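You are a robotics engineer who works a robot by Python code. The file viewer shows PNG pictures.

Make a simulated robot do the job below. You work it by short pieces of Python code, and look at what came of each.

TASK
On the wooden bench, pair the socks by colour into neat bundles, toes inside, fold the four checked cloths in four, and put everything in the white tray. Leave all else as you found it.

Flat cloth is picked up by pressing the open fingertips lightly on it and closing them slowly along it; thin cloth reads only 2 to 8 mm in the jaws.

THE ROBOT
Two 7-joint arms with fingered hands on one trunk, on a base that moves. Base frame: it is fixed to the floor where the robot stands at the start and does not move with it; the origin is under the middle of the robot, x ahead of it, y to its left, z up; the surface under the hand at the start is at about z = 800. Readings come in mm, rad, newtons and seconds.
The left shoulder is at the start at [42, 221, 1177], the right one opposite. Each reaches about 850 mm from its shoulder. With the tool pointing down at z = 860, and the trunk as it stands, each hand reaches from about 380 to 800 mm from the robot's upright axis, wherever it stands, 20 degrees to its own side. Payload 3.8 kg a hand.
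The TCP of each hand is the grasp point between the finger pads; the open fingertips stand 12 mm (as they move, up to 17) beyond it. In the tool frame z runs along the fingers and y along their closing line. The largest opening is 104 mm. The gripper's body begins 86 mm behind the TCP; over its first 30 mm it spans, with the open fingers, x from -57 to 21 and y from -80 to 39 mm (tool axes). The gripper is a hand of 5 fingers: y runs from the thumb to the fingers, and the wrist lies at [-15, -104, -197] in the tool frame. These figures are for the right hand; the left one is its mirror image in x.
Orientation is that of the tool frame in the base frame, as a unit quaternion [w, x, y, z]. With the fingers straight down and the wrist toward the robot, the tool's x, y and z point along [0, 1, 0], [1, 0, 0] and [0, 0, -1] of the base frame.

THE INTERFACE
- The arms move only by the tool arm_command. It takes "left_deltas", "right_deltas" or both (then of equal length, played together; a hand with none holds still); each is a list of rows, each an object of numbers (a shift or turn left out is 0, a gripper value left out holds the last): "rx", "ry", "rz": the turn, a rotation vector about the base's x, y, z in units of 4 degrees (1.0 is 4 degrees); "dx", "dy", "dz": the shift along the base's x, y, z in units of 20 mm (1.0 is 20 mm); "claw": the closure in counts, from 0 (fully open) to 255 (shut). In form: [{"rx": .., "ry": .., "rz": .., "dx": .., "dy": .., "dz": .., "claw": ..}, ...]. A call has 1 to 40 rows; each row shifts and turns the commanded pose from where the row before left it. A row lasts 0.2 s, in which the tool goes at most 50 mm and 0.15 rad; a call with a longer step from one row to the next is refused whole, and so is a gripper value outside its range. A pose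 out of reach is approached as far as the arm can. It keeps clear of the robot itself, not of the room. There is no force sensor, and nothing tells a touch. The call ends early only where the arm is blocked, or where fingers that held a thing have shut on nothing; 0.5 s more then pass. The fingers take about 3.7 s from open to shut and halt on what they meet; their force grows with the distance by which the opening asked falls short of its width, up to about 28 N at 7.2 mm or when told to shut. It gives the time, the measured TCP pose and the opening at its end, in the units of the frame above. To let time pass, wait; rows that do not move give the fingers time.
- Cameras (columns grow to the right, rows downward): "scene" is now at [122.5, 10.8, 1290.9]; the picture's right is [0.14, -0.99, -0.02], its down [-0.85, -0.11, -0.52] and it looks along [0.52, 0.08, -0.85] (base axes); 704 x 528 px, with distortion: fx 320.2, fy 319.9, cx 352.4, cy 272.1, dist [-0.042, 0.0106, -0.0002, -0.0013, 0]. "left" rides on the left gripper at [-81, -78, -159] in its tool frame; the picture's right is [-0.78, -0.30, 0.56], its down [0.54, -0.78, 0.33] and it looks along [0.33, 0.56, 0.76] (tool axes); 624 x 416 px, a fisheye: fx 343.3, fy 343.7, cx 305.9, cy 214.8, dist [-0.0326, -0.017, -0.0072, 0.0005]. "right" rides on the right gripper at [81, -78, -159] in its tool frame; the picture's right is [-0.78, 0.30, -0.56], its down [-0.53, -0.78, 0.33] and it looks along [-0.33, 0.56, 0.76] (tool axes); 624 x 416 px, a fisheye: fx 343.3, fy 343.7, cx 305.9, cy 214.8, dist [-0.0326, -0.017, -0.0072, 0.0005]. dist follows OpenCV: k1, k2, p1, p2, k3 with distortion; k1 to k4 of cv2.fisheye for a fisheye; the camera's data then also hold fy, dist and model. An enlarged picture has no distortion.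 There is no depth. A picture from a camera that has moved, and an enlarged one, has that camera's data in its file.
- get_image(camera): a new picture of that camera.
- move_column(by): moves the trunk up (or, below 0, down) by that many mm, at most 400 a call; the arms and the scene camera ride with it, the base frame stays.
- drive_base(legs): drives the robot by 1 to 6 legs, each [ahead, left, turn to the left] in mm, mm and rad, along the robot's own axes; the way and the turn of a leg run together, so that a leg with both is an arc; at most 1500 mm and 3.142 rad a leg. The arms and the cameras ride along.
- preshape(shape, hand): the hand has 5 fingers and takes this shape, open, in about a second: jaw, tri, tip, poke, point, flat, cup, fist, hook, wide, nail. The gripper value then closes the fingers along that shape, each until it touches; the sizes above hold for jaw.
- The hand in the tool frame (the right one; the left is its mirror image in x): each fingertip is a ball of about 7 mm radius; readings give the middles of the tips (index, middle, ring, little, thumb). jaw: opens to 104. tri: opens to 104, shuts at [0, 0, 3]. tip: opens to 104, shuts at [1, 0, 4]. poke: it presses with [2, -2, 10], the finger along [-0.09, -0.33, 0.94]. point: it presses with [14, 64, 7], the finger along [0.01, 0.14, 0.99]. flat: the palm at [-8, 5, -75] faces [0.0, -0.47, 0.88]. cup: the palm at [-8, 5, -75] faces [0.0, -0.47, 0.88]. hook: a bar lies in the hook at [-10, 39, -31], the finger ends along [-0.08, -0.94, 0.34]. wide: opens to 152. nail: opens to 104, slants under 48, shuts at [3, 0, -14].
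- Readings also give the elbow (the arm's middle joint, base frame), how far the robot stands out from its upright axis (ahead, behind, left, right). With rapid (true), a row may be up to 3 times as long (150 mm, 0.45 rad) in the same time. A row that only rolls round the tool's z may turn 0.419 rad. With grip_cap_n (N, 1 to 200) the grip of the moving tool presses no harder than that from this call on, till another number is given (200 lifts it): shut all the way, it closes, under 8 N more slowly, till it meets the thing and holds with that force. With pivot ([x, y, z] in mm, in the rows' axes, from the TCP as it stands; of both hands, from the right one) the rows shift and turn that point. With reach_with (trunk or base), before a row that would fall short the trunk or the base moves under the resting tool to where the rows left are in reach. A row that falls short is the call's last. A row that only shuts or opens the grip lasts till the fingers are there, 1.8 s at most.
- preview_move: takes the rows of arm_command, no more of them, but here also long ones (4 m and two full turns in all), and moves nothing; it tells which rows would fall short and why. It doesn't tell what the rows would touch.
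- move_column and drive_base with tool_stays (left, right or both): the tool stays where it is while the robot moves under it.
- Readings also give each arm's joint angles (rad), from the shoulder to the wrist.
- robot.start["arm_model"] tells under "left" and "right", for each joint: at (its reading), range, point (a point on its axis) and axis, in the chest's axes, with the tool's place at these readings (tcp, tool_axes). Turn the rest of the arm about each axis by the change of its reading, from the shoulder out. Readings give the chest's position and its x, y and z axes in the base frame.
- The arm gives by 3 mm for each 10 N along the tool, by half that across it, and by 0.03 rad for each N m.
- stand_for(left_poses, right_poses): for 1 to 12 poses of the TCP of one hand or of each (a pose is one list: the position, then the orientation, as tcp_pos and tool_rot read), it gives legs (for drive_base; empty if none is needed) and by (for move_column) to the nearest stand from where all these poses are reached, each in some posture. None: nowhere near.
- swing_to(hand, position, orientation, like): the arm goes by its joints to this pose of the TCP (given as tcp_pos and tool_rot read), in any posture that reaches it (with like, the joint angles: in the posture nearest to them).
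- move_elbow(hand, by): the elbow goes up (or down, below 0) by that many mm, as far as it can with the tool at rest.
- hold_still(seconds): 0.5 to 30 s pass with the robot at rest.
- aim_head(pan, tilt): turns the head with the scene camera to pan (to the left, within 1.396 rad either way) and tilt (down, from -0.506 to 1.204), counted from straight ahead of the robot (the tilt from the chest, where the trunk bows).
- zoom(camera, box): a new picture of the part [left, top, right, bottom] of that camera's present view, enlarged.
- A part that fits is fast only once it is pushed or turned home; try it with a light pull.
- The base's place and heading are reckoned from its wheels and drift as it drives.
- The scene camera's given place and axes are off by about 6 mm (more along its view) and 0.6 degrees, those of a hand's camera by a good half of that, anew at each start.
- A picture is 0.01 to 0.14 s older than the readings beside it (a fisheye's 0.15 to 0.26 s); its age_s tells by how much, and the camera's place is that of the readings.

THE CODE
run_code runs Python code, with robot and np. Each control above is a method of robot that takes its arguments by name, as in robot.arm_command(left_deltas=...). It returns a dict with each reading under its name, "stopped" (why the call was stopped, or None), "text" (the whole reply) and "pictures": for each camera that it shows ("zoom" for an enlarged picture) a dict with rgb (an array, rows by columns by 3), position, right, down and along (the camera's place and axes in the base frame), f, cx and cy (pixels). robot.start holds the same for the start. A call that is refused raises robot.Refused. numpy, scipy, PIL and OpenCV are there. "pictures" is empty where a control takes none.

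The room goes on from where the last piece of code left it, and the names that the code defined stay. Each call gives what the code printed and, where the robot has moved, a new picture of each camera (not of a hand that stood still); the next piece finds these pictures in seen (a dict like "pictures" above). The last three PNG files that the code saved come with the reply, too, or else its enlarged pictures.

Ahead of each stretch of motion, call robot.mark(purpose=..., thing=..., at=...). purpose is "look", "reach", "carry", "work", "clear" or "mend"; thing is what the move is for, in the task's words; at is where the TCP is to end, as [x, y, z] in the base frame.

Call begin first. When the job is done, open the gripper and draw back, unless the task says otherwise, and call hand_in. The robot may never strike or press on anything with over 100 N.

Request:
begin()

```text
The code runs in /workdir/runs/start0.
time_s: 0.0
left_tcp_pos: [585.3, 133.9, 989.9]
left_tool_rot: [-0.001, 0.708, 0.706, -0.001]
left_gripper_width: 103.7
left_shape: jaw
left_fingertips: [[-6.3, 57.9, 2.7], [10.8, 59.6, 4.1], [27.9, 60.0, -0.8], [42.7, 57.5, -18.7], [0.0, -58.2, 1.8]]
left_joint angles: [0.836, 0.182, -0.349, 1.74, 0.204, -1.752, 0.374]
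left_elbow: [253.9, 264.1, 978.9]
right_tcp_pos: [474.5, -211.1, 985.6]
right_tool_rot: [0.003, 0.708, 0.706, -0.001]
right_gripper_width: 103.7
right_shape: jaw
right_fingertips: [[6.1, 57.2, 3.0], [-11.4, 59.1, 4.5], [-27.8, 59.3, 0.5], [-42.7, 56.9, -19.4], [0.2, -58.4, 2.1]]
right_joint angles: [0.639, 0.796, -0.372, 2.231, 0.667, -1.709, 0.7]
right_elbow: [172.1, -422.0, 1008.2]
trunk travel left (down, up): [-253.0, 203.0]
robot x, y, heading: [0.7, 1.3, 0.0]
stands out: [660.0, 320.0, 330.0, 500.0]
chest position: [2.1, -0.1, 1181.0]
chest axes: [[0.994, 0.0, -0.1098], [0.0, 1.0, 0.0], [0.1098, 0.0, 0.994]]
head pan, tilt: [0.14, 0.913]
at 0 s; pictures: scene, right, left
```

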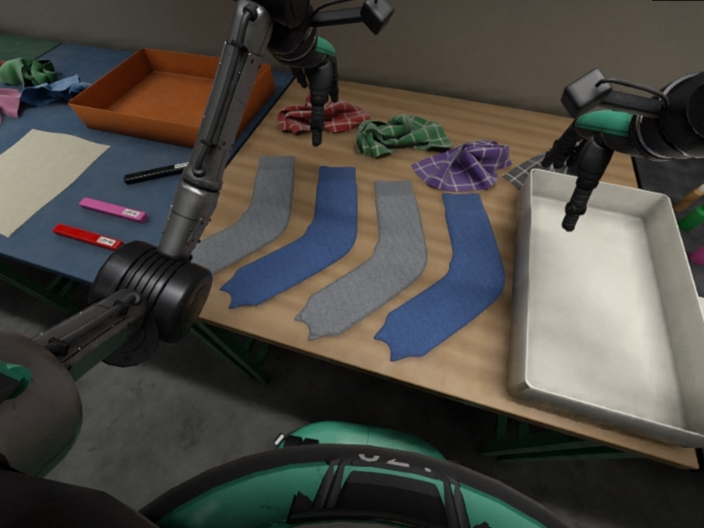

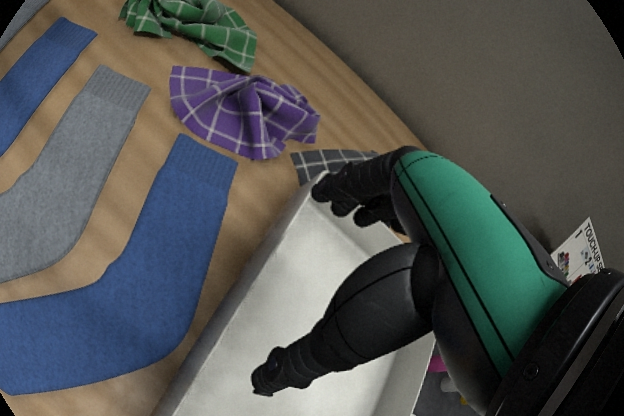

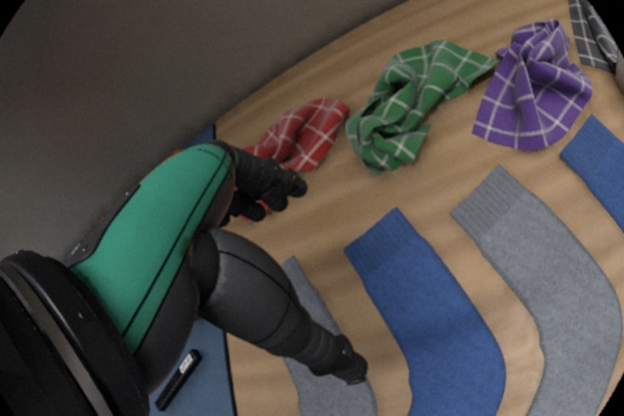

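```python
import cv2, json
from PIL import Image
print(robot.start.keys())
for k,v in robot.start['pictures'].items():
    print(k, {a:(b if a!='rgb' else b.shape) for a,b in v.items()})
print(robot.start['arm_model'])
z=robot.zoom(camera='scene', box=[250,70,620,260])
print({a:(b if a!='rgb' else b.shape) for a,b in z['pictures']['zoom'].items()})
z2=robot.zoom(camera='scene', box=[170,130,540,400])
z3=robot.zoom(camera='scene', box=[440,130,704,500])
```

```text
dict_keys(['stopped', 'text', 'time_s', 'left_tcp_pos', 'left_tool_rot', 'left_gripper_width', 'left_shape', 'left_fingertips', 'left_joint angles', 'left_elbow', 'right_tcp_pos', 'right_tool_rot', 'right_gripper_width', 'right_shape', 'right_fingertips', 'right_joint angles', 'right_elbow', 'trunk travel left (down, up)', 'robot x, y, heading', 'stands out', 'chest position', 'chest axes', 'head pan, tilt', 'pictures', 'arm_model'])
scene {'position': array([ 122.5,   10.8, 1290.9]), 'right': array([ 0.1377, -0.9904, -0.0152]), 'down': array([-0.8457, -0.1095, -0.5223]), 'along': array([ 0.5156,  0.0848, -0.8526]), 'f': 320.2, 'cx': 352.4, 'cy': 272.1, 'fy': 319.9, 'dist': array([-0.042 ,  0.0106, -0.0002, -0.0013,  0.    ]), 'model': 'radial', 'age_s': 0.024, 'rgb': (528, 704, 3)}
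right {'position': array([ 396.4, -127.7, 1144.2]), 'right': array([ 0.292 , -0.7741,  0.5617]), 'down': array([-0.7784, -0.5336, -0.3306]), 'along': array([ 0.5556, -0.3408, -0.7584]), 'f': 343.3, 'cx': 305.9, 'cy': 214.8, 'fy': 343.7, 'dist': array([-0.0326, -0.017 , -0.0072,  0.0005]), 'model': 'fisheye', 'age_s': 0.213, 'rgb': (416, 624, 3)}
left {'position': array([ 507. ,   53.4, 1149.9]), 'right': array([-0.3027, -0.7749, -0.555 ]), 'down': array([-0.7762,  0.5383, -0.3282]), 'along': array([ 0.5531,  0.3315, -0.7644]), 'f': 343.3, 'cx': 305.9, 'cy': 214.8, 'fy': 343.7, 'dist': array([-0.0326, -0.017 , -0.0072,  0.0005]), 'model': 'fisheye', 'age_s': 0.181, 'rgb': (416, 624, 3)}
{'left': {'at': [0.83531, 0.18186, -0.34837, 1.73992, 0.20455, -1.75283, 0.3728], 'range': [[-1.15192, 2.96706], [-0.40143, 2.56563], [-2.56563, 2.56563], [0.03491, 2.51327], [-2.86234, 2.86234], [-2.00713, 2.00713], [-3.00197, 3.00197]], 'point': [[39.7, 152.1, 0.2], [39.7, 221.1, 0.2], [103.6, 237.0, -57.6], [272.7, 264.0, -173.0], [354.4, 229.7, -109.5], [475.7, 149.1, 59.5], [513.3, 149.0, 19.3]], 'axis': [[0.0, -1.0, 0.0], [0.6707, 0.0, 0.7417], [-0.7295, -0.1808, 0.6597], [-0.1029, -0.9245, -0.3672], [-0.5437, 0.3614, -0.7575], [-0.2699, -0.9299, -0.2499], [-0.6831, 0.002, 0.7303]], 'slides': [False, False, False, False, False, False, False], 'tcp': [600.4, 133.8, -125.6], 'tool_axes': [[0.0042, 1.0, 0.0012], [0.9944, -0.0043, 0.106], [0.106, 0.0007, -0.9944]]}, 'right': {'at': [0.63827, 0.79535, -0.37263, 2.22983, 0.66654, -1.70798, 0.69988], 'range': [[-1.15192, 2.96706], [-0.40143, 2.56563], [-2.56563, 2.56563], [0.03491, 2.51327], [-2.86234, 2.86234], [-2.00713, 2.00713], [-3.00197, 3.00197]], 'point': [[39.7, -152.0, 0.2], [39.7, -221.1, 0.2], [76.2, -283.6, -49.0], [188.2, -422.1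, -153.7], [262.4, -367.1, -95.7], [364.6, -224.6, 42.2], [402.5, -225.0, 2.3]], 'axis': [[0.0, -1.0, 0.0], [-0.803, 0.0, -0.596], [0.4172, -0.7141, -0.5621], [-0.104, -0.652, 0.7511], [0.4583, 0.6388, 0.618], [0.464, -0.765, 0.4466], [0.6882, -0.0061, -0.7255]], 'slides': [False, False, False, False, False, False, False], 'tcp': [490.8, -211.0, -142.1], 'tool_axes': [[0.0043, 1.0, -0.0043], [0.9936, -0.0037, 0.1131], [0.1131, -0.0048, -0.9936]]}}
{'position': array([ 122.5,   10.8, 1290.9]), 'right': array([ 0.1377, -0.9904, -0.0152]), 'down': array([-0.8457, -0.1095, -0.5223]), 'along': array([ 0.5156,  0.0848, -0.8526]), 'f': 589.4, 'cx': 191.4, 'cy': 466.7, 'age_s': 0.024, 'rgb': (525, 704, 3)}
at 0 s; pictures: 002_zoom.png, 003_zoom.png, 004_zoom.png
```

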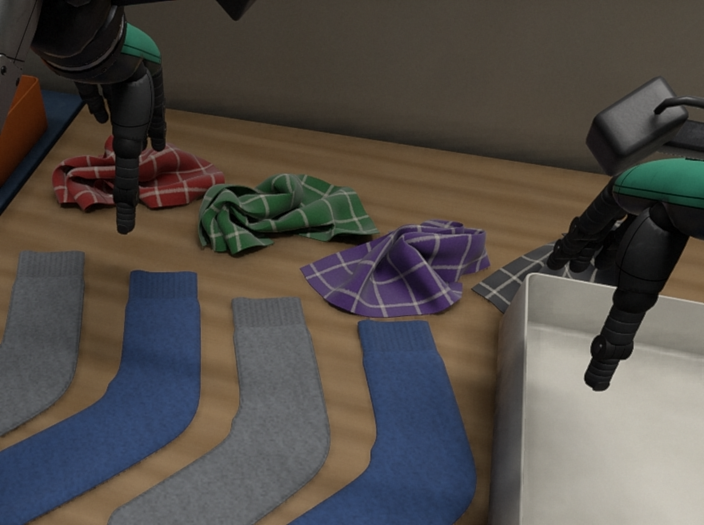

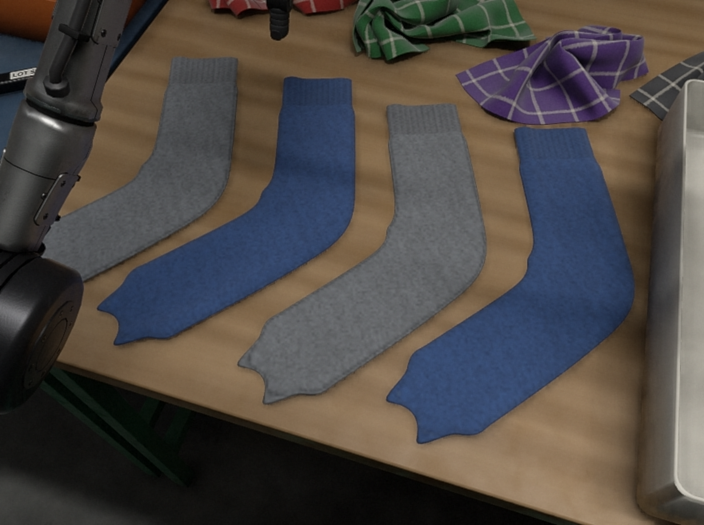

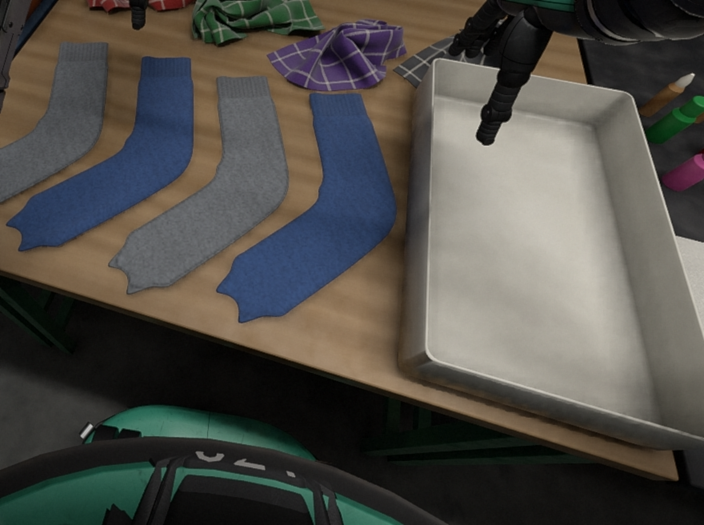

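```python
import cv2
from PIL import Image, ImageDraw
from scipy.spatial.transform import Rotation as Rot, Slerp
def proj(p, P):
    P=np.asarray(P,float); sh=P.shape[:-1]; P=P.reshape(-1,3)
    d=P-np.array(p['position'])
    X=d@np.array(p['right']); Y=d@np.array(p['down']); Z=d@np.array(p['along'])
    f=p['f']; fy=p.get('fy',f); m=p.get('model',None)
    if m=='fisheye':
        r=np.hypot(X,Y)+1e-9; th=np.arctan2(r,Z); k=p['dist']
        thd=th*(1+k[0]*th**2+k[1]*th**4+k[2]*th**6+k[3]*th**8)
        u=f*thd*X/r+p['cx']; v=fy*thd*Y/r+p['cy']
        u[th>1.35]=-1e4
    else:
        Zs=np.where(Z>1,Z,np.nan); x=X/Zs; y=Y/Zs
        if m=='radial':
            k1,k2,p1,p2,k3=p['dist']; r2=x*x+y*y; g=1+k1*r2+k2*r2**2+k3*r2**3
            x,y=x*g+2*p1*x*y+p2*(r2+2*x*x), y*g+p1*(r2+2*y*y)+2*p2*x*y
        u=f*x+p['cx']; v=fy*y+p['cy']
    return np.nan_to_num(np.stack([u,v],-1),nan=-1e4).reshape(sh+(2,))
def ray(p,u,v):
    f=p['f']; fy=p.get('fy',f); m=p.get('model',None)
    K=np.array([[f,0,p['cx']],[0,fy,p['cy']],[0,0,1.]])
    pt=np.array([[[u,v]]],float)
    if m=='fisheye': x,y=cv2.fisheye.undistortPoints(pt,K,np.array(p['dist'],float))[0,0]
    elif m=='radial': x,y=cv2.undistortPoints(pt,K,np.array(p['dist'],float))[0,0]
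    else: x,y=(u-p['cx'])/f,(v-p['cy'])/fy
    d=x*np.array(p['right'])+y*np.array(p['down'])+np.array(p['along'])
    return d/np.linalg.norm(d)
def onz(p,u,v,z=800):
    d=ray(p,u,v); o=np.array(p['position']); return o+d*(z-o[2])/d[2]
def tri(obs):
    A=np.zeros((3,3)); b=np.zeros(3)
    for p,u,v in obs:
        d=ray(p,u,v); M=np.eye(3)-np.outer(d,d); A+=M; b+=M@np.array(p['position'])
    X=np.linalg.solve(A,b)
    res=[np.linalg.norm(np.cross(X-np.array(p['position']),ray(p,u,v))) for p,u,v in obs]
    return X.round(1),np.round(res,1)
def top(p,xr=(200,900),yr=(-520,520),z=800,s=1.0,grid=50,name=None):
    xs=np.arange(xr[1],xr[0],-1/s); ys=np.arange(yr[1],yr[0],-1/s)
    Y,X=np.meshgrid(ys,xs)
    uv=proj(p,np.stack([X,Y,np.full_like(X,z)],-1)).astype(np.float32)
    im=cv2.remap(np.ascontiguousarray(p['rgb']),uv[...,0],uv[...,1],cv2.INTER_CUBIC)
    if grid:
        ov=im.copy()
        for x in range(int(np.ceil(xr[0]/grid)*grid),int(xr[1])+1,grid):
            r=int(round((xr[1]-x)*s)); cv2.line(ov,(0,r),(im.shape[1],r),(255,255,0),1)
        for y in range(int(np.ceil(yr[0]/grid)*grid),int(yr[1])+1,grid):
            c=int(round((yr[1]-y)*s)); cv2.line(ov,(c,0),(c,im.shape[0]),(255,255,0),1)
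        im=cv2.addWeighted(ov,0.25,im,0.75,0)
        for x in range(int(np.ceil(xr[0]/grid)*grid),int(xr[1])+1,grid):
            r=int(round((xr[1]-x)*s)); cv2.putText(im,str(x),(2,r-2),cv2.FONT_HERSHEY_SIMPLEX,0.4,(255,255,0),1)
        for y in range(int(np.ceil(yr[0]/grid)*grid),int(yr[1])+1,grid):
            c=int(round((yr[1]-y)*s)); cv2.putText(im,str(y),(c+2,12),cv2.FONT_HERSHEY_SIMPLEX,0.4,(255,255,0),1)
    if name: Image.fromarray(im).save(name)
    return im
S=robot.start['pictures']
top(S['scene'],name='t_scene.png'); top(S['left'],name='t_left.png'); top(S['right'],name='t_right.png')
```

```text
at 0 s; pictures: t_scene.png, t_left.png, t_right.png
```

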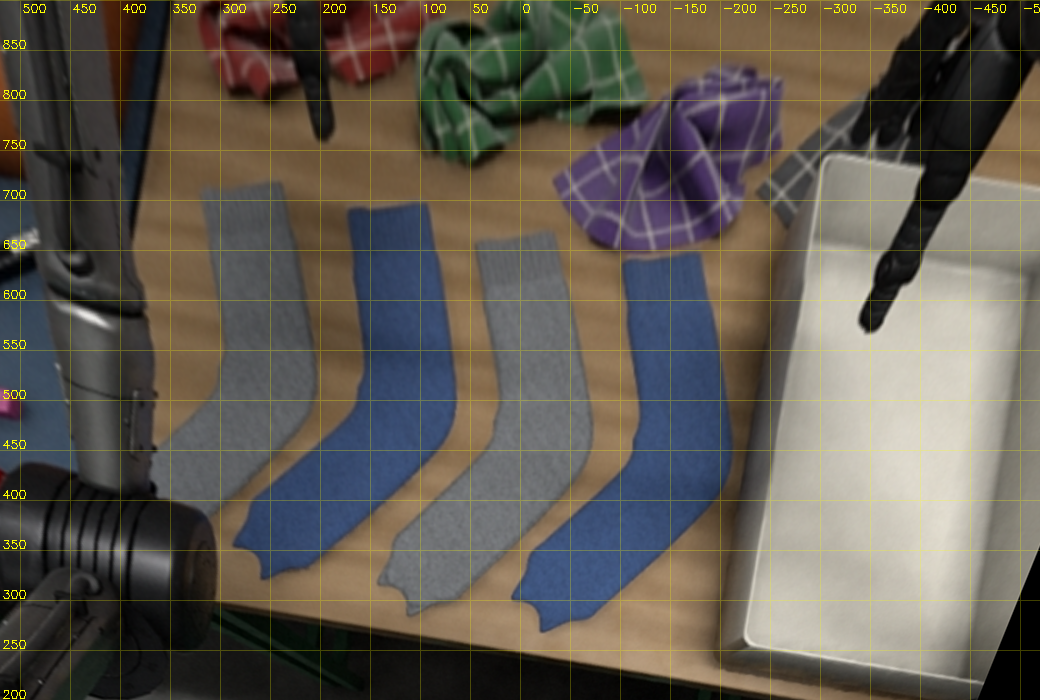

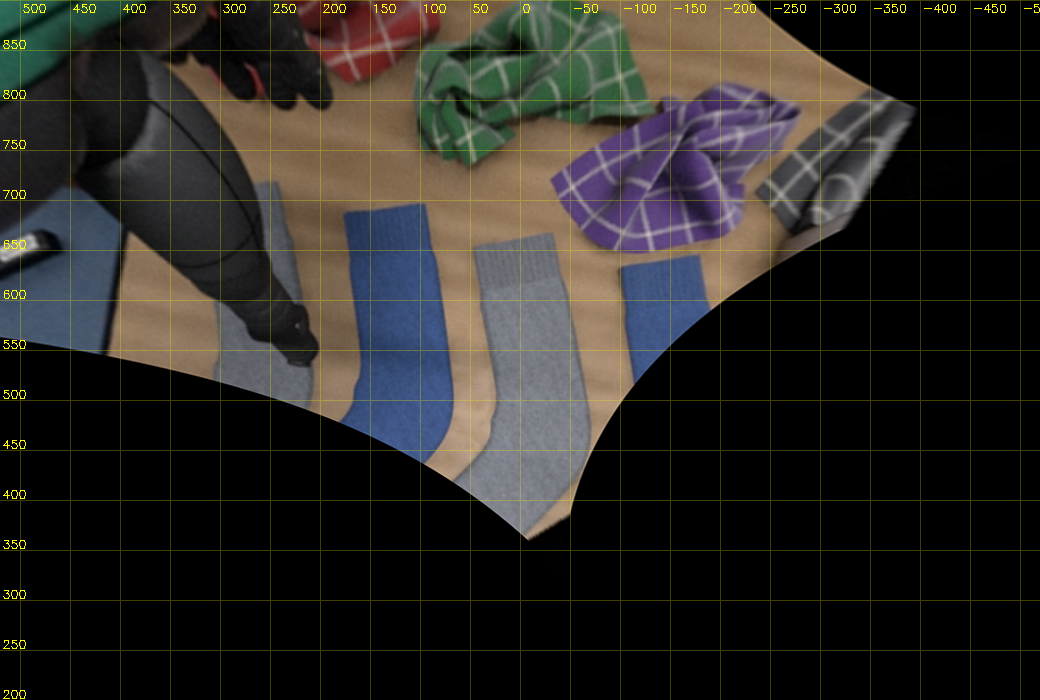

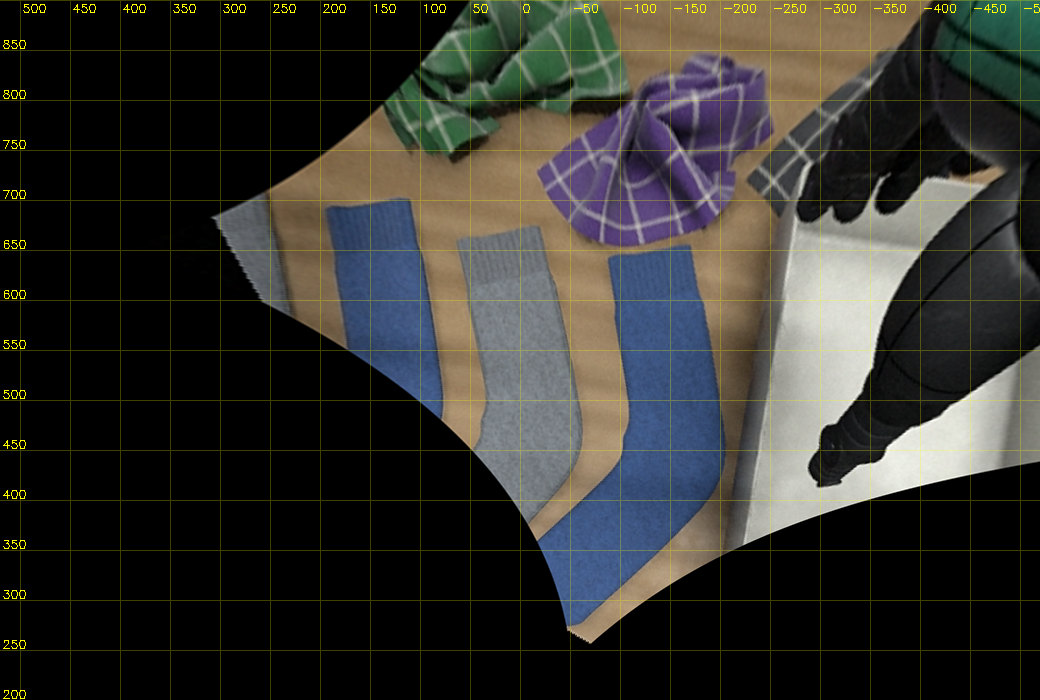

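```python
import time
za=robot.zoom(camera='scene', box=[300,140,500,290])['pictures']['zoom']
zb=robot.zoom(camera='left', box=[330,100,624,296])['pictures']['zoom']
zc=robot.zoom(camera='right', box=[10,0,340,220])['pictures']['zoom']
```

```text
at 0 s; pictures: 005_zoom.png, 006_zoom.png, 007_zoom.png
```

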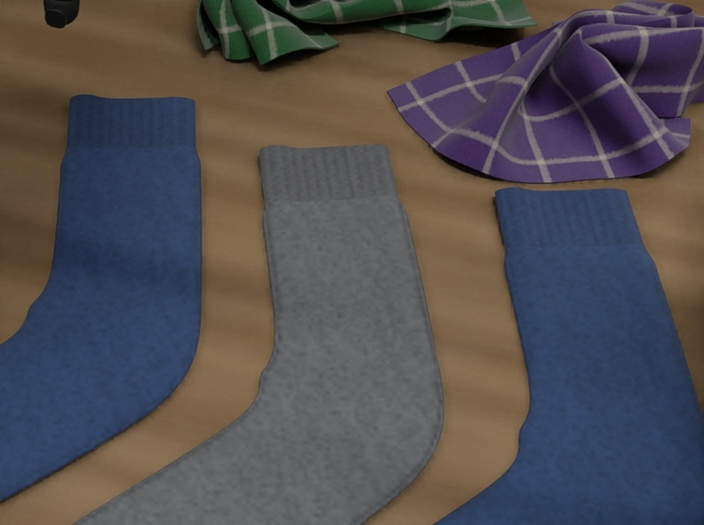

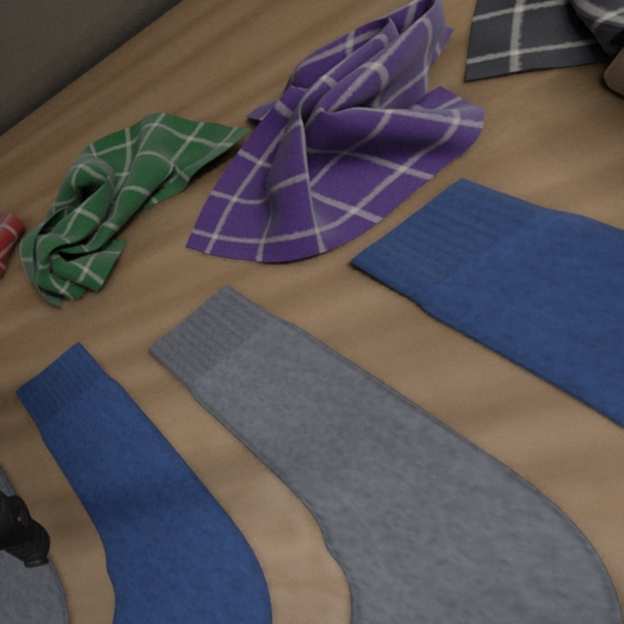

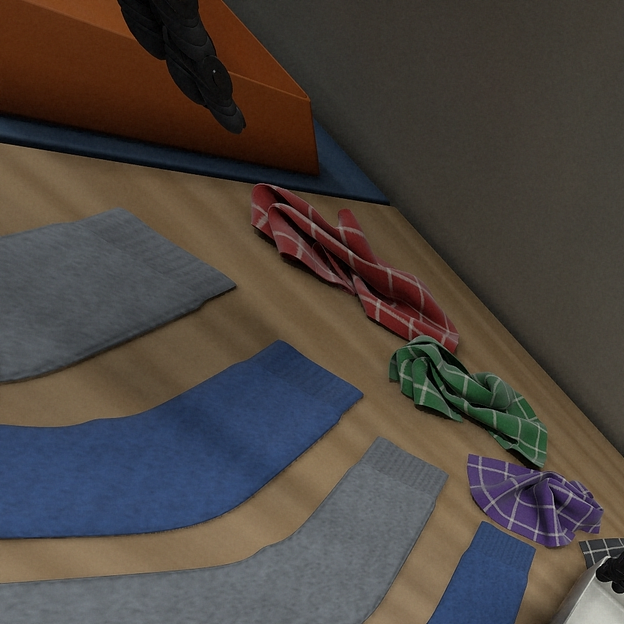

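```python
pts={'B_l':[(71,97),(17,391),(279,341)],'B_r':[(194,99),(79,343),(363,394)],
'C_l':[(260,149),(149,350),(380,437)],'C_r':[(387,146),(227,286),(448,475)],
'D_l':[(496,191),(351,263),(482,521)],'D_r':[(626,190),(463,180),(536,547)],
'purp':[(387,92),(187,246),(469,454)]}
for k,v in pts.items():
    o=[(za,*v[0]),(zb,*v[1]),(zc,*v[2])]
    print(k,tri(o),'s+l',tri(o[:2])[0],'s+r',tri([o[0],o[2]])[0],'l+r',tri(o[1:])[0])
    print('   ',[onz(*a,802).round(0)[:2] for a in o])
print([m for m in dir(robot) if not m.startswith('_')])
```

```text
B_l (array([670.5, 168.1, 821.2]), array([4.5, 4. , 4. ])) s+l [682.4 171.3 805.8] s+r [663.  165.3 826.4] l+r [668.  165.6 828.7]
    [array([686., 172.]), array([684., 174.]), array([688., 191.])]
B_r (array([681.4,  92.7, 818.6]), array([5.6, 2.7, 3.7])) s+l [692.5  93.2 803.4] s+r [672.9  89.4 825.1] l+r [680.3  93.2 824. ]
    [array([694.,  91.]), array([693.,  95.]), array([698., 109.])]
C_l (array([642.4,  46.7, 818. ]), array([5.6, 1.7, 4.3])) s+l [649.7  45.4 805. ] s+r [636.3  44.7 823.4] l+r [641.   47.5 824.7]
    [array([653.,  44.]), array([651.,  47.]), array([658.,  60.])]
C_r (array([657. , -29. , 815.4]), array([6.5, 1.8, 4.9])) s+l [665.8 -33.3 801. ] s+r [647.3 -30.7 824.7] l+r [655.6 -26.4 821.9]
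    [array([666., -35.]), array([665., -31.]), array([671., -20.])]
D_l (array([625.7, -94.5, 815.4]), array([6.3, 1.4, 5.5])) s+l [630.2 -99.7 804.7] s+r [620.  -94.8 822.1] l+r [624.1 -90.6 822.6]
    [array([ 635., -102.]), array([630., -99.]), array([640., -89.])]
D_r (array([ 640.1, -171.8,  812.9]), array([7.1, 2.1, 7.7])) s+l [ 643.3 -178.7  802.3] s+r [ 644.4 -173.3  809.5] l+r [ 636.8 -165.2  823.7]
    [array([ 645., -180.]), array([ 643., -177.]), array([ 657., -169.])]
purp (array([708.4, -27.8, 815.2]), array([6.9, 1.6, 5.5])) s+l [721.6 -32.5 796.9] s+r [698.7 -29.1 823.2] l+r [705.5 -25.6 823.5]
    [array([716., -33.]), array([718., -31.]), array([727., -19.])]
['Refused', 'start']
at 0 s; pictures: none, as the robot has not moved
```

```python
AM=robot.start['arm_model']
R0=np.array([[0,1,0],[1,0,0],[0,0,-1.]]).T
def q2R(q): return Rot.from_quat([q[1],q[2],q[3],q[0]]).as_matrix()
def R2q(R):
    q=Rot.from_matrix(R).as_quat(); return [q[3],q[0],q[1],q[2]]
def ori(yaw=0,pitch=0,roll=0):
    # yaw: heading of the closing line (thumb->fingers), deg; pitch>0: fingers lean forward (along heading); roll about heading
    return Rot.from_euler('z',yaw,degrees=True).as_matrix()@Rot.from_euler('y',-pitch,degrees=True).as_matrix()@Rot.from_euler('x',roll,degrees=True).as_matrix()@R0
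ST=dict(robot.start)
def upd(r):
    for k,v in r.items():
        if k not in('pictures','text'): ST[k]=v
    return r
def fk(h,q):
    m=AM[h]; R=np.eye(3); t=np.zeros(3); pts=[]; axs=[]
    for i in range(7):
        a=np.array(m['axis'][i]); a=a/np.linalg.norm(a); p=np.array(m['point'][i])
        pts.append(R@p+t); axs.append(R@a)
        Ri=Rot.from_rotvec(a*(q[i]-m['at'][i])).as_matrix()
        t=t+R@(p-Ri@p); R=R@Ri
    return R@np.array(m['tcp'])+t, R@np.array(m['tool_axes']).T, np.array(pts), np.array(axs)
def ik(h,P,R,q0=None,chest=None,it=80):
    cp,ca=chest if chest is not None else (np.array(ST['chest position']),np.array(ST['chest axes']).T)
    Pc=ca.T@(np.array(P,float)-cp); Rc=ca.T@R
    q=np.array(q0 if q0 is not None else ST[h+'_joint angles'],float); rg=np.array(AM[h]['range'])
    for _ in range(it):
        p,Rr,pts,axs=fk(h,q)
        e=np.r_[(Pc-p)/300,Rot.from_matrix(Rc@Rr.T).as_rotvec()]
        if np.linalg.norm(e)<2e-3: break
        J=np.vstack([np.cross(axs,p-pts).T/300,axs.T])
        w=np.ones(7)
        for k in range(2):
            Jw=J*w; dq=w*(Jw.T@np.linalg.solve(Jw@Jw.T+0.003*np.eye(6),e))
            bad=((q+dq<rg[:,0]+.03)|(q+dq>rg[:,1]-.03))
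            if not bad.any(): break
            w[bad]=0.05
        dq*=min(1,0.3/np.abs(dq).max()); q=np.clip(q+dq,rg[:,0]+.03,rg[:,1]-.03)
    return q,np.linalg.norm(e),cp+ca@pts[3]
def pose(h): return np.array(ST[h+'_tcp_pos'],float), q2R(ST[h+'_tool_rot'])
def delta(Pa,Ra,Pb,Rb):
    rv=Rot.from_matrix(Rb@Ra.T).as_rotvec(degrees=True)/4; d=(np.array(Pb)-np.array(Pa))/20
    return dict(dx=float(d[0]),dy=float(d[1]),dz=float(d[2]),rx=float(rv[0]),ry=float(rv[1]),rz=float(rv[2]))
def prev(h,*poses):
    Pa,Ra=pose(h); rows=[]
    for Pb,Rb in poses:
        rows.append(delta(Pa,Ra,Pb,Rb)); Pa,Ra=np.array(Pb,float),Rb
    return robot.preview_move(**{h+'_deltas':rows})['text']
for h,P,y in [('left',(320,-35,815),-45),('left',(320,-35,815),-90),('left',(335,95,815),-45),('left',(365,240,815),-45),('left',(390,380,815),-45),
              ('right',(610,-140,815),8),('right',(660,125,815),8),('right',(680,272,815),8),('right',(680,272,815),90),('right',(660,125,815),90)]:
    q,e,el=ik(h,P,ori(y)); print(h,P,y,q.round(2),round(e,3),el.round()); print('    ',prev(h,(P,ori(y))))
```

```text
left (320, -35, 815) -45 [ 0.12  0.31 -0.79  2.26  0.17 -1.39  0.12] 0.001 [ 65. 289. 892.]
     every row is in reach
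left fingertips at the last pose, as now bent (base frame): [[356.0, -80.0, 812.0], [369.0, -69.0, 811.0], [382.0, -58.0, 815.0], [390.0, -45.0, 834.0], [278.0, 7.0, 814.0]]
left (320, -35, 815) -90 [ 0.31  0.31 -0.69  2.07  0.82 -1.49 -0.66] 0.0 [119. 293. 903.]
     every row is in reach
left fingertips at the last pose, as now bent (base frame): [[314.0, -93.0, 812.0], [331.0, -94.0, 811.0], [348.0, -95.0, 815.0], [363.0, -92.0, 834.0], [320.0, 24.0, 813.0]]
left (335, 95, 815) -45 [-0.13  0.5  -0.32  2.38  0.51 -1.31 -0.16] 0.0 [  8. 352. 916.]
     every row is in reach
left fingertips at the last pose, as now bent (base frame): [[371.0, 50.0, 812.0], [384.0, 61.0, 811.0], [397.0, 72.0, 815.0], [405.0, 85.0, 834.0], [293.0, 137.0, 814.0]]
left (365, 240, 815) -45 [-0.24  0.55  0.17  2.24  0.95 -1.33 -0.55] 0.001 [-14. 379. 936.]
     every row is in reach
left fingertips at the last pose, as now bent (base frame): [[401.0, 195.0, 812.0], [414.0, 206.0, 811.0], [427.0, 217.0, 815.0], [435.0, 230.0, 834.0], [323.0, 282.0, 814.0]]
left (390, 380, 815) -45 [-0.15  0.63  0.43  1.9   1.21 -1.42 -0.89] 0.0 [  9. 403. 949.]
     every row is in reach
left fingertips at the last pose, as now bent (base frame): [[426.0, 335.0, 812.0], [439.0, 346.0, 811.0], [452.0, 357.0, 815.0], [460.0, 370.0, 834.0], [348.0, 422.0, 814.0]]
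right (610, -140, 815) 8 [ 0.76  0.45 -0.7   1.48  0.45 -1.17  0.47] 0.0 [ 224. -332.  976.]
     every row is in reach
right fingertips at the last pose, as now bent (base frame): [[666.0, -126.0, 812.0], [670.0, -143.0, 811.0], [672.0, -159.0, 815.0], [672.0, -175.0, 834.0], [551.0, -148.0, 813.0]]
right (660, 125, 815) 8 [ 1.37 -0.37 -1.57  0.29  0.92 -0.8   0.78] 0.019 [ 290.  -88. 1097.]
     right hand would fall short: row 1 (row 1: the arm would meet the other arm; short by 18.0 mm and 0.0 rad; the last pose is in reach with the trunk moved by -150.0 mm; with reach_with the robot looks for a place from which the rows are in reach)
right fingertips at the last pose, as now bent (base frame): [[716.0, 139.0, 812.0], [720.0, 122.0, 811.0], [722.0, 106.0, 815.0], [722.0, 90.0, 834.0], [601.0, 117.0, 813.0]]
right (680, 272, 815) 8 [ 1.39 -0.37 -1.73  0.43  0.87 -0.78  1.09] 0.391 [ 287.  -88. 1087.]
     right hand would fall short: row 1 (row 1: the arm would meet the other arm; short by 193.0 mm and 0.052 rad; no clear posture reaches the last pose from here; it does with the base 141.0 mm ahead and 141.0 to the left; with reach_with the robot looks for a place from which the rows are in reach)
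right fingertips at the last pose, as now bent (base frame): [[736.0, 286.0, 812.0], [740.0, 269.0, 811.0], [742.0, 253.0, 815.0], [742.0, 237.0, 834.0], [621.0, 264.0, 813.0]]
right (680, 272, 815) 90 [ 1.4  -0.37 -1.57  0.26  1.99 -0.78 -1.16] 0.439 [ 293.  -88. 1104.]
     right hand would fall short: row 1 (row 1: the arm is stretched; short by 150.0 mm and 0.436 rad; no clear posture reaches the last pose from here; it does with the base 200.0 mm ahead and 0.0 to the left and the trunk moved by -150.0; with reach_with the robot looks for a place from which the rows are in reach)
right fingertips at the last pose, as now bent (base frame): [[674.0, 330.0, 812.0], [691.0, 331.0, 811.0], [708.0, 331.0, 815.0], [723.0, 329.0, 834.0], [680.0, 213.0, 813.0]]
right (660, 125, 815) 90 [ 1.42 -0.17 -1.59  0.36  2.07 -0.95 -1.28] 0.214 [ 314. -144. 1101.]
     right hand would fall short: row 1 (row 1: the arm is stretched; short by 66.0 mm and 0.244 rad; the last pose is in reach with the trunk moved by -150.0 mm; with reach_with the robot looks for a place from which the rows are in reach)
right fingertips at the last pose, as now bent (base frame): [[654.0, 183.0, 812.0], [671.0, 184.0, 811.0], [688.0, 184.0, 815.0], [703.0, 182.0, 834.0], [660.0, 66.0, 813.0]]
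at 0 s; pictures: scene
```

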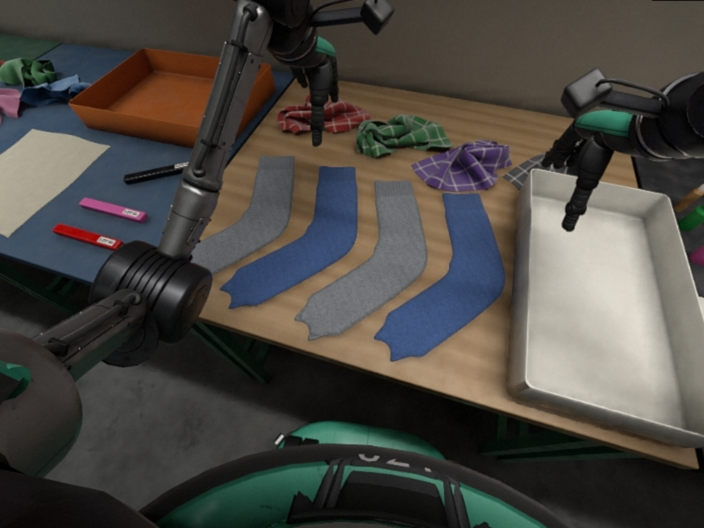

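```python
def PQ(P,R): return [float(x) for x in list(P)+list(R2q(R))]
L=[PQ(P,ori(-45)) for P in [(320,-35,815),(335,95,815),(365,240,815),(390,380,815)]]
Rr=[PQ(P,ori(8)) for P in [(610,-140,815),(660,125,815),(680,272,815)]]
r=robot.stand_for(left_poses=L,right_poses=Rr); print(r['text'])
z=robot.zoom(camera='scene', box=[0,250,352,514])['pictures']['zoom']
z1=robot.zoom(camera='scene', box=[260,300,564,528])['pictures']['zoom']
def gain(im,g=2.2): return (255*(im/255.)**(1/g)).astype(np.uint8)
Image.fromarray(gain(z['rgb'])).save('a.png'); Image.fromarray(gain(z1['rgb'])).save('b.png'); Image.fromarray(gain(S['scene']['rgb'],1.8)).resize((1056,792)).save('c.png')
```

```text
legs: [[75.0, 225.0, 0.0], [0.0, 0.0, 0.262]]
by: 0.0
at 0 s; pictures: scene, a.png, b.png, c.png
```

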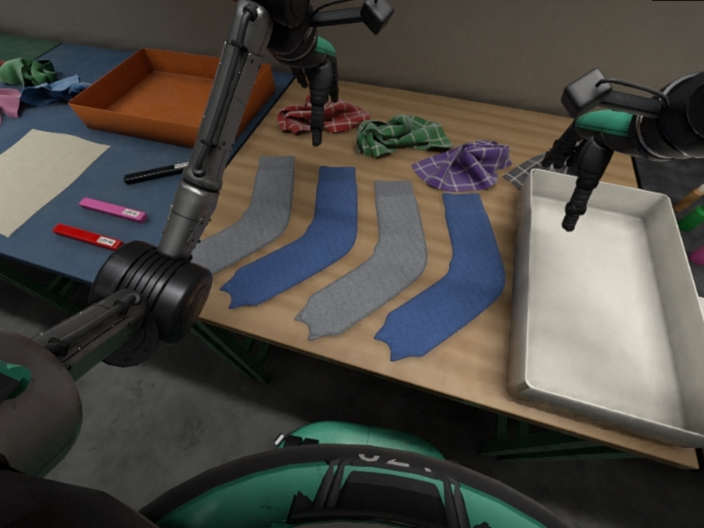

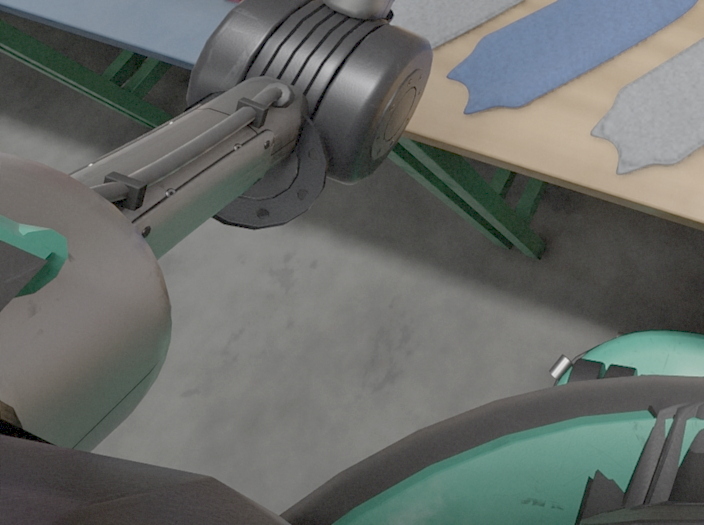

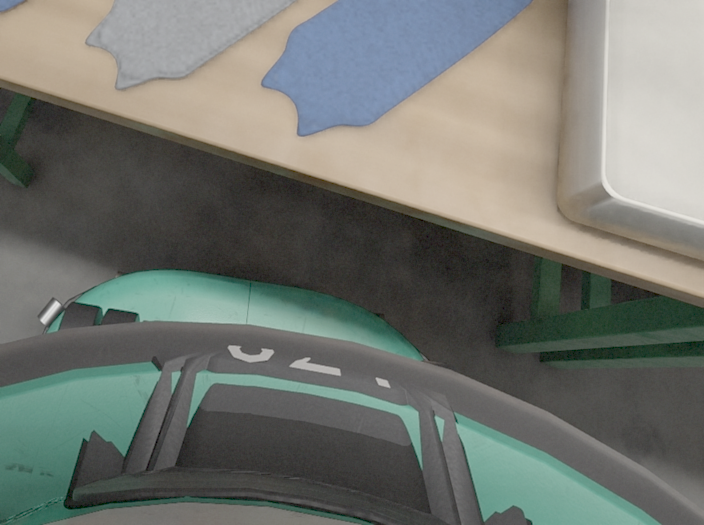

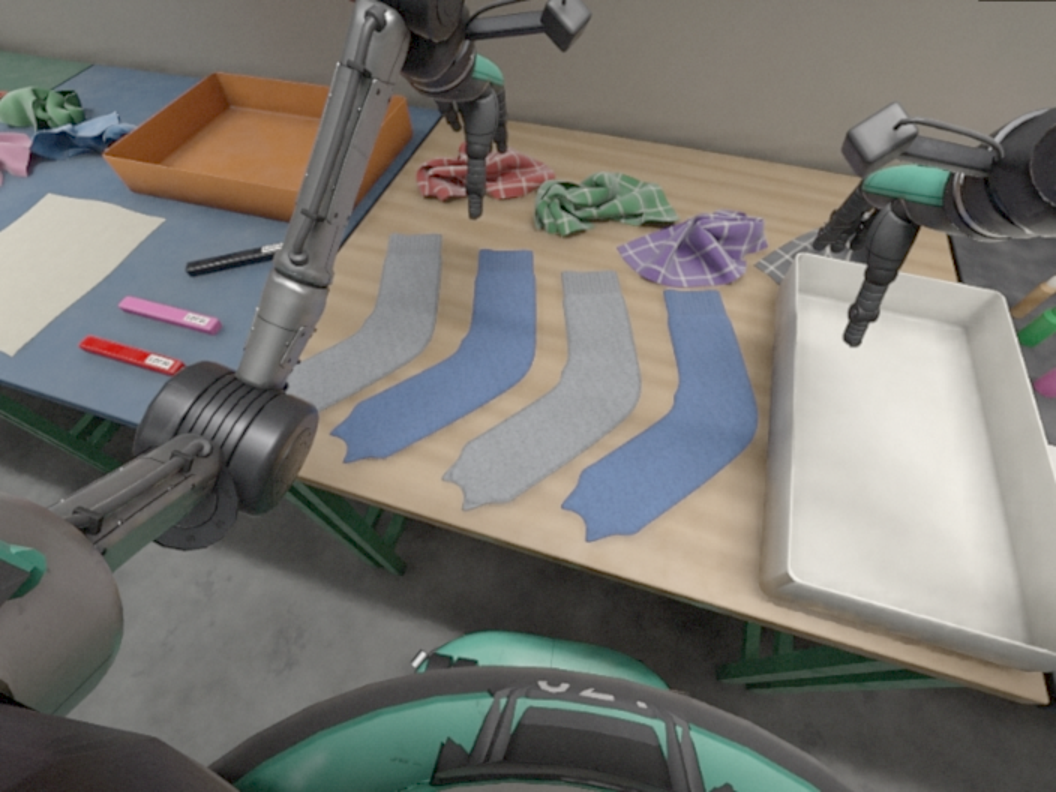

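```python
print(onz(S['scene'],267,382,0),onz(S['scene'],480,450,0),onz(S['scene'],370,424,200),onz(S['scene'],278,440,200))
def prev2(Ls,Rs):
    out={}
    for h,ps in (('left',Ls),('right',Rs)):
        Pa,Ra=pose(h); rows=[]
        for Pb,Rb in ps:
            rows.append(delta(Pa,Ra,Pb,Rb)); Pa,Ra=np.array(Pb,float),Rb
        out[h+'_deltas']=rows
    t=robot.preview_move(**out)['text']
    return ' | '.join(l for l in t.split('\n') if 'fingertips' not in l and 'pictures' not in l)
def virt(P,yaw,b):
    Rz=Rot.from_euler('z',-b[2],degrees=True).as_matrix()
    return Rz@(np.array(P,float)-[b[0],b[1],0]),ori(yaw-b[2])
for b in [(30,200,0),(40,170,5),(50,220,0)]:
    print(b)
    for nm,Lp,Rp in [('D',(320,-35,815),(610,-143,815)),('B',(365,240,815),(660,128,815)),('A',(390,380,815),(680,275,815)),('C',(335,95,815),(630,0,815))]:
        print('  ',nm,prev2([virt(Lp,-45,b)],[virt(Rp,8,b)]))
```

```text
[355.7799839  402.98686896   0.        ] [ 2.25357922e+02 -4.14310401e+02 -2.27373675e-13] [238.92034218 -11.89661869 200.        ] [155.10932111 261.77116444 200.        ]
(30, 200, 0)
   D every row is in reach
   B every row is in reach
   A every row is in reach
   C every row is in reach
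(40, 170, 5)
   D every row is in reach
   B every row is in reach
   A every row is in reach
   C every row is in reach
(50, 220, 0)
   D every row is in reach
   B every row is in reach
   A every row is in reach
   C every row is in reach
at 0 s; pictures: scene
```

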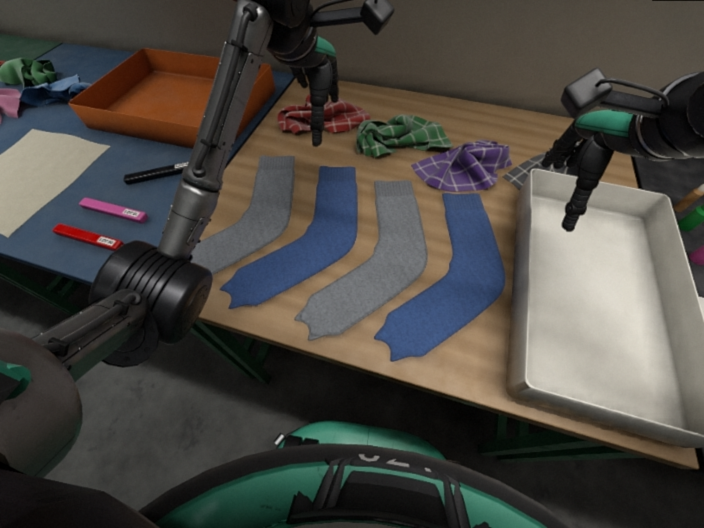

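```python
robot.mark(purpose='reach',thing='socks',at=[505,-11,986])
r=upd(robot.drive_base(legs=[[30,200,0]])); print(r['text'])
```

```text
time_s: 2.2
left_tcp_pos: [615.4, 327.8, 990.1]
left_tool_rot: [-0.002, 0.71, 0.705, -0.001]
left_gripper_width: 103.7
left_shape: jaw
left_fingertips: [[-6.3, 57.9, 2.7], [10.8, 59.6, 4.1], [27.9, 60.0, -0.8], [42.7, 57.5, -18.7], [0.0, -58.2, 1.8]]
left_joint angles: [0.836, 0.182, -0.349, 1.74, 0.204, -1.754, 0.374]
left_elbow: [284.9, 460.1, 979.1]
right_tcp_pos: [504.1, -16.4, 985.1]
right_tool_rot: [0.003, 0.71, 0.705, 0.0]
right_gripper_width: 103.7
right_shape: jaw
right_fingertips: [[6.1, 57.2, 3.0], [-11.4, 59.1, 4.5], [-27.8, 59.3, 0.5], [-42.7, 56.9, -19.4], [0.2, -58.4, 2.1]]
right_joint angles: [0.639, 0.796, -0.374, 2.229, 0.667, -1.707, 0.7]
right_elbow: [201.1, -225.8, 1008.1]
trunk travel left (down, up): [-253.0, 203.0]
robot x, y, heading: [30.4, 198.8, -0.004]
stands out: [660.0, 350.0, 330.0, 500.0]
chest position: [31.9, 195.6, 1181.1]
chest axes: [[0.994, -0.0022, -0.1097], [0.0023, 1.0, 0.0008], [0.1097, -0.001, 0.994]]
head pan, tilt: [0.14, 0.913]
at 2 s; pictures: scene, right, left
```

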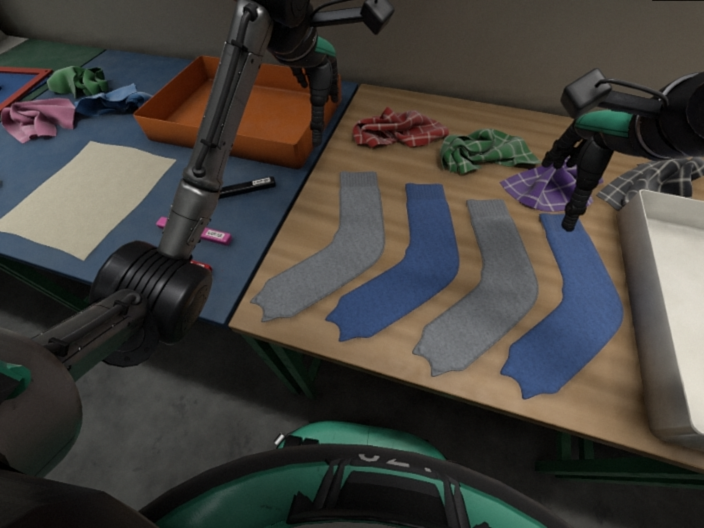

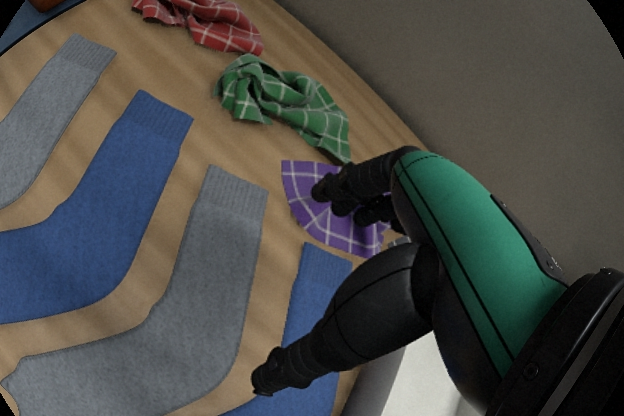

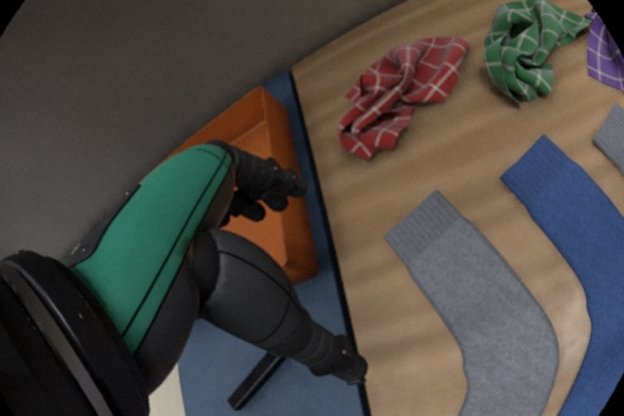

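```python
S1=dict(seen)
top(S1['scene'],xr=(220,980),yr=(-450,520),z=805,name='t_scene.png')
def feat(im):
    im=im.astype(np.float32); s=im.sum(-1,keepdims=True)+1
    c=im/s; return cv2.GaussianBlur(c,(0,0),1.2)
def sweep(pa,pb,xr,yr,zs):
    for z in zs:
        a=top(pa,xr,yr,z,grid=0); b=top(pb,xr,yr,z,grid=0)
        fa=feat(a)[...,0]; fb=feat(b)[...,0]
        m=20; res=cv2.matchTemplate(fa,fb[m:-m,m:-m],cv2.TM_CCOEFF_NORMED)
        _,mx,_,loc=cv2.minMaxLoc(res); print(z,round(mx,3),'shift x,y',-(loc[1]-m),-(loc[0]-m))
print('scene');sweep(S['scene'],S1['scene'],(300,720),(-150,250),[790,800,810,820])
print('right');sweep(S['right'],S1['right'],(520,730),(-70,170),[790,800,810,820])
print('left');sweep(S['left'],S1['left'],(580,740),(30,200),[790,800,810,820])
```

```text
scene
790 0.998 shift x,y 3 4
800 0.998 shift x,y 2 0
810 0.998 shift x,y 1 -3
820 0.998 shift x,y 1 -8
right
790 0.996 shift x,y 0 12
800 0.997 shift x,y 0 7
810 0.997 shift x,y -1 1
820 0.997 shift x,y -2 -5
left
790 0.998 shift x,y 4 9
800 0.998 shift x,y 3 3
810 0.997 shift x,y 2 -2
820 0.998 shift x,y 1 -8
at 2 s; pictures: t_scene.png
```

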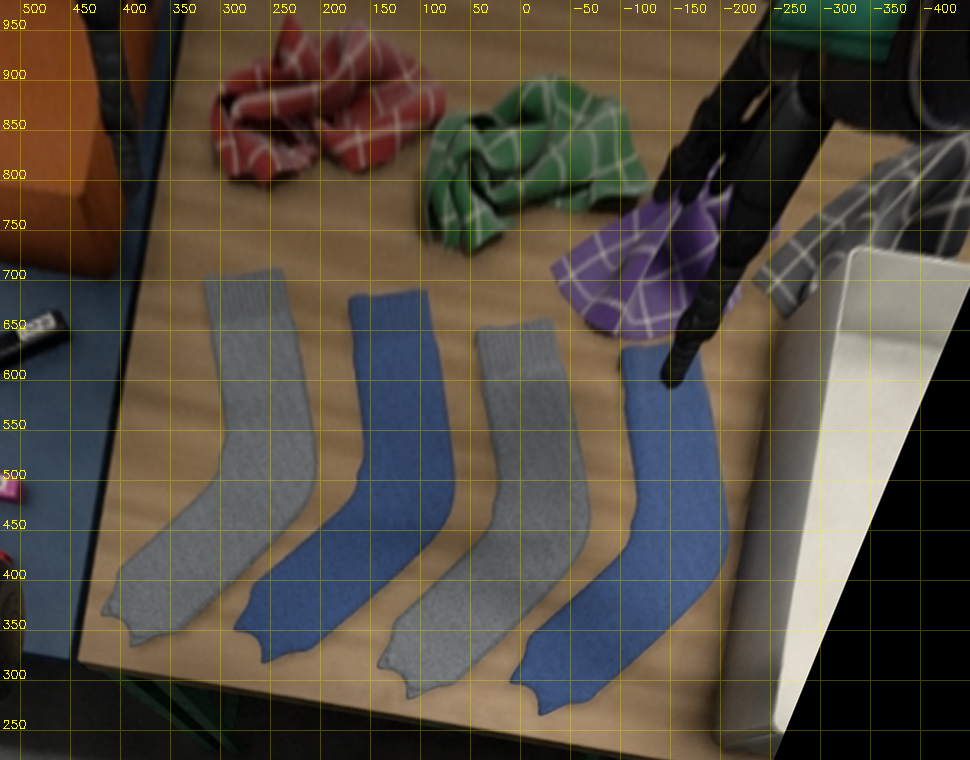

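```python
from scipy.interpolate import PchipInterpolator
def ypr(R):
    a=Rot.from_matrix(R@R0.T).as_euler('ZYX',degrees=True); return np.array([a[0],-a[1],a[2]])
CMD={}
def sync(h,op=None):
    P,R=pose(h); o=op if op is not None else (CMD[h][6] if h in CMD else ST[h+'_gripper_width'])
    CMD[h]=np.r_[P,ypr(R),o]
sync('left',104); sync('right',104)
def claw(o): return float(np.clip(255*(1-o/104.),0,255))
def W(x=None,y=None,z=None,yaw=None,pitch=None,roll=None,o=None): return [x,y,z,yaw,pitch,roll,o]
def fill(h,wps):
    out=[CMD[h].copy()]
    for w in wps:
        w=list(w)+[None]*(7-len(w)); out.append(np.array([out[-1][i] if w[i] is None else w[i] for i in range(7)],float))
    return np.array(out)
def plan(L=None,R=None,v=36,w=6.0,og=5.5,seg_v=None,ease=True):
    K={h:fill(h,x) for h,x in (('left',L),('right',R)) if x}
    n=max(len(k) for k in K.values())
    for h in K:
        while len(K[h])<n: K[h]=np.vstack([K[h],K[h][-1]])
    dur=[]
    for i in range(n-1):
        vi=v if seg_v is None or seg_v[i] is None else seg_v[i]; d=0.3
        for k in K.values():
            ang=np.degrees(Rot.from_matrix(ori(*k[i+1,3:6])@ori(*k[i,3:6]).T).magnitude())
            d=max(d,np.linalg.norm(k[i+1,:3]-k[i,:3])/vi,ang/w,abs(k[i+1,6]-k[i,6])/og)
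        dur.append(d)
    T=np.r_[0,np.cumsum(dur)]
    N=max(1,int(np.ceil(T[-1]+(1.0 if ease and T[-1]>1.5 else 0))))
    while True:
        wt=np.ones(N)
        if ease and N>=3: wt[0]=wt[-1]=0.5
        ts=np.r_[0,np.cumsum(wt)]/wt.sum()*T[-1]
        tr={h:(PchipInterpolator(T,k)(ts) if n>2 else k[0]+np.outer(ts/T[-1],k[1]-k[0])) for h,k in K.items()}
        ok=True
        for t in tr.values():
            for a,b in zip(t[:-1],t[1:]):
                if np.linalg.norm(b[:3]-a[:3])>48 or Rot.from_matrix(ori(*b[3:6])@ori(*a[3:6]).T).magnitude()>0.145: ok=False
        if ok: return tr
        N+=1
def rows_of(t):
    rows=[]
    for a,b in zip(t[:-1],t[1:]):
        d=delta(a[:3],ori(*a[3:6]),b[:3],ori(*b[3:6])); d['claw']=claw(b[6]); rows.append(d)
    return rows
def brief(hs=('left','right')):
    for h in hs:
        P,R=pose(h); ft=np.array(ST[h+'_fingertips']); fb=ft@R.T+P
        print(h,'tcp',P,'ypr',ypr(R).round(1),'err',(P-CMD[h][:3]).round(1),'w',ST[h+'_gripper_width'],'elb',np.round(ST[h+'_elbow']),'q',np.round(ST[h+'_joint angles'],2))
        print('    tips y',ft[[0,1,2,4],1],'z',ft[[0,1,2,4],2],'low',(fb[[0,1,2,4],2]-7).round(1))
def pv(tr):
    n=len(next(iter(tr.values())))-1
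    idx=np.unique(np.round(np.linspace(0,n,min(n,40)+1)).astype(int))
    t=robot.preview_move(**{h+'_deltas':rows_of(x[idx]) for h,x in tr.items()})['text']
    return ' | '.join(l for l in t.split('\n') if 'fingertips' not in l and 'pictures' not in l)
LAST={}
def play(tr,check=True,quiet=False,**kw):
    if check:
        t=pv(tr)
        if 'every row is in reach' not in t: print('NOT RUN:',t); raise RuntimeError('reach')
    n=len(next(iter(tr.values())))-1; t0=time.time()
    for i in range(0,n,40):
        r=upd(robot.arm_command(**{h+'_deltas':rows_of(x[i:i+41]) for h,x in tr.items()},**kw))
        for h,x in tr.items(): CMD[h]=x[min(i+40,n)].copy()
        LAST.update(r['pictures'])
        if r['stopped']:
            print('STOPPED',r['stopped'])
            for h in tr: sync(h)
            break
    if not quiet: print('t',ST['time_s'],'rows',n,'wall',round(time.time()-t0,1)); brief(tr.keys())
    return r
def go(L=None,R=None,v=36,w=6.0,og=5.5,seg_v=None,ease=True,**kw): return play(plan(L,R,v,w,og,seg_v,ease),**kw)
def mark(p,thing,at): robot.mark(purpose=p,thing=thing,at=[float(a) for a in at[:3]])
mark('reach','blue sock',(600,-140,815))
r=go(L=[W(430,170,960,-25,0,0,80),W(325,-55,880,-48,0,0,56)],R=[W(560,-100,950,4,0,0,80),W(595,-140,880,7,0,0,56)])
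```

```text
t 5.9 rows 16 wall 3.5
left tcp [324.8 -54.9 880. ] ypr [-48.1  -0.1  -0.2] err [-0.2  0.1  0. ] w 55.6 elb [ 300.  353. 1005.] q [ 1.02 -0.12 -1.46  1.76  0.44 -1.43  0.88]
    tips y [ 34.8  35.9  35.8 -34.7] z [3.8 3.4 0.3 4. ] low [869.2 869.5 872.5 869.1]
right tcp [ 595.2 -139.   880. ] ypr [ 7.  -0.2  0.2] err [0.2 1.  0. ] w 55.4 elb [ 180. -236. 1006.] q [ 0.54  0.84 -0.29  1.69  0.82 -1.21  0.17]
    tips y [ 35.   34.8  34.8 -35.1] z [4.2 4.1 0.2 3. ] low [868.7 868.8 872.6 870.1]
at 6 s; pictures: scene, right, left
```

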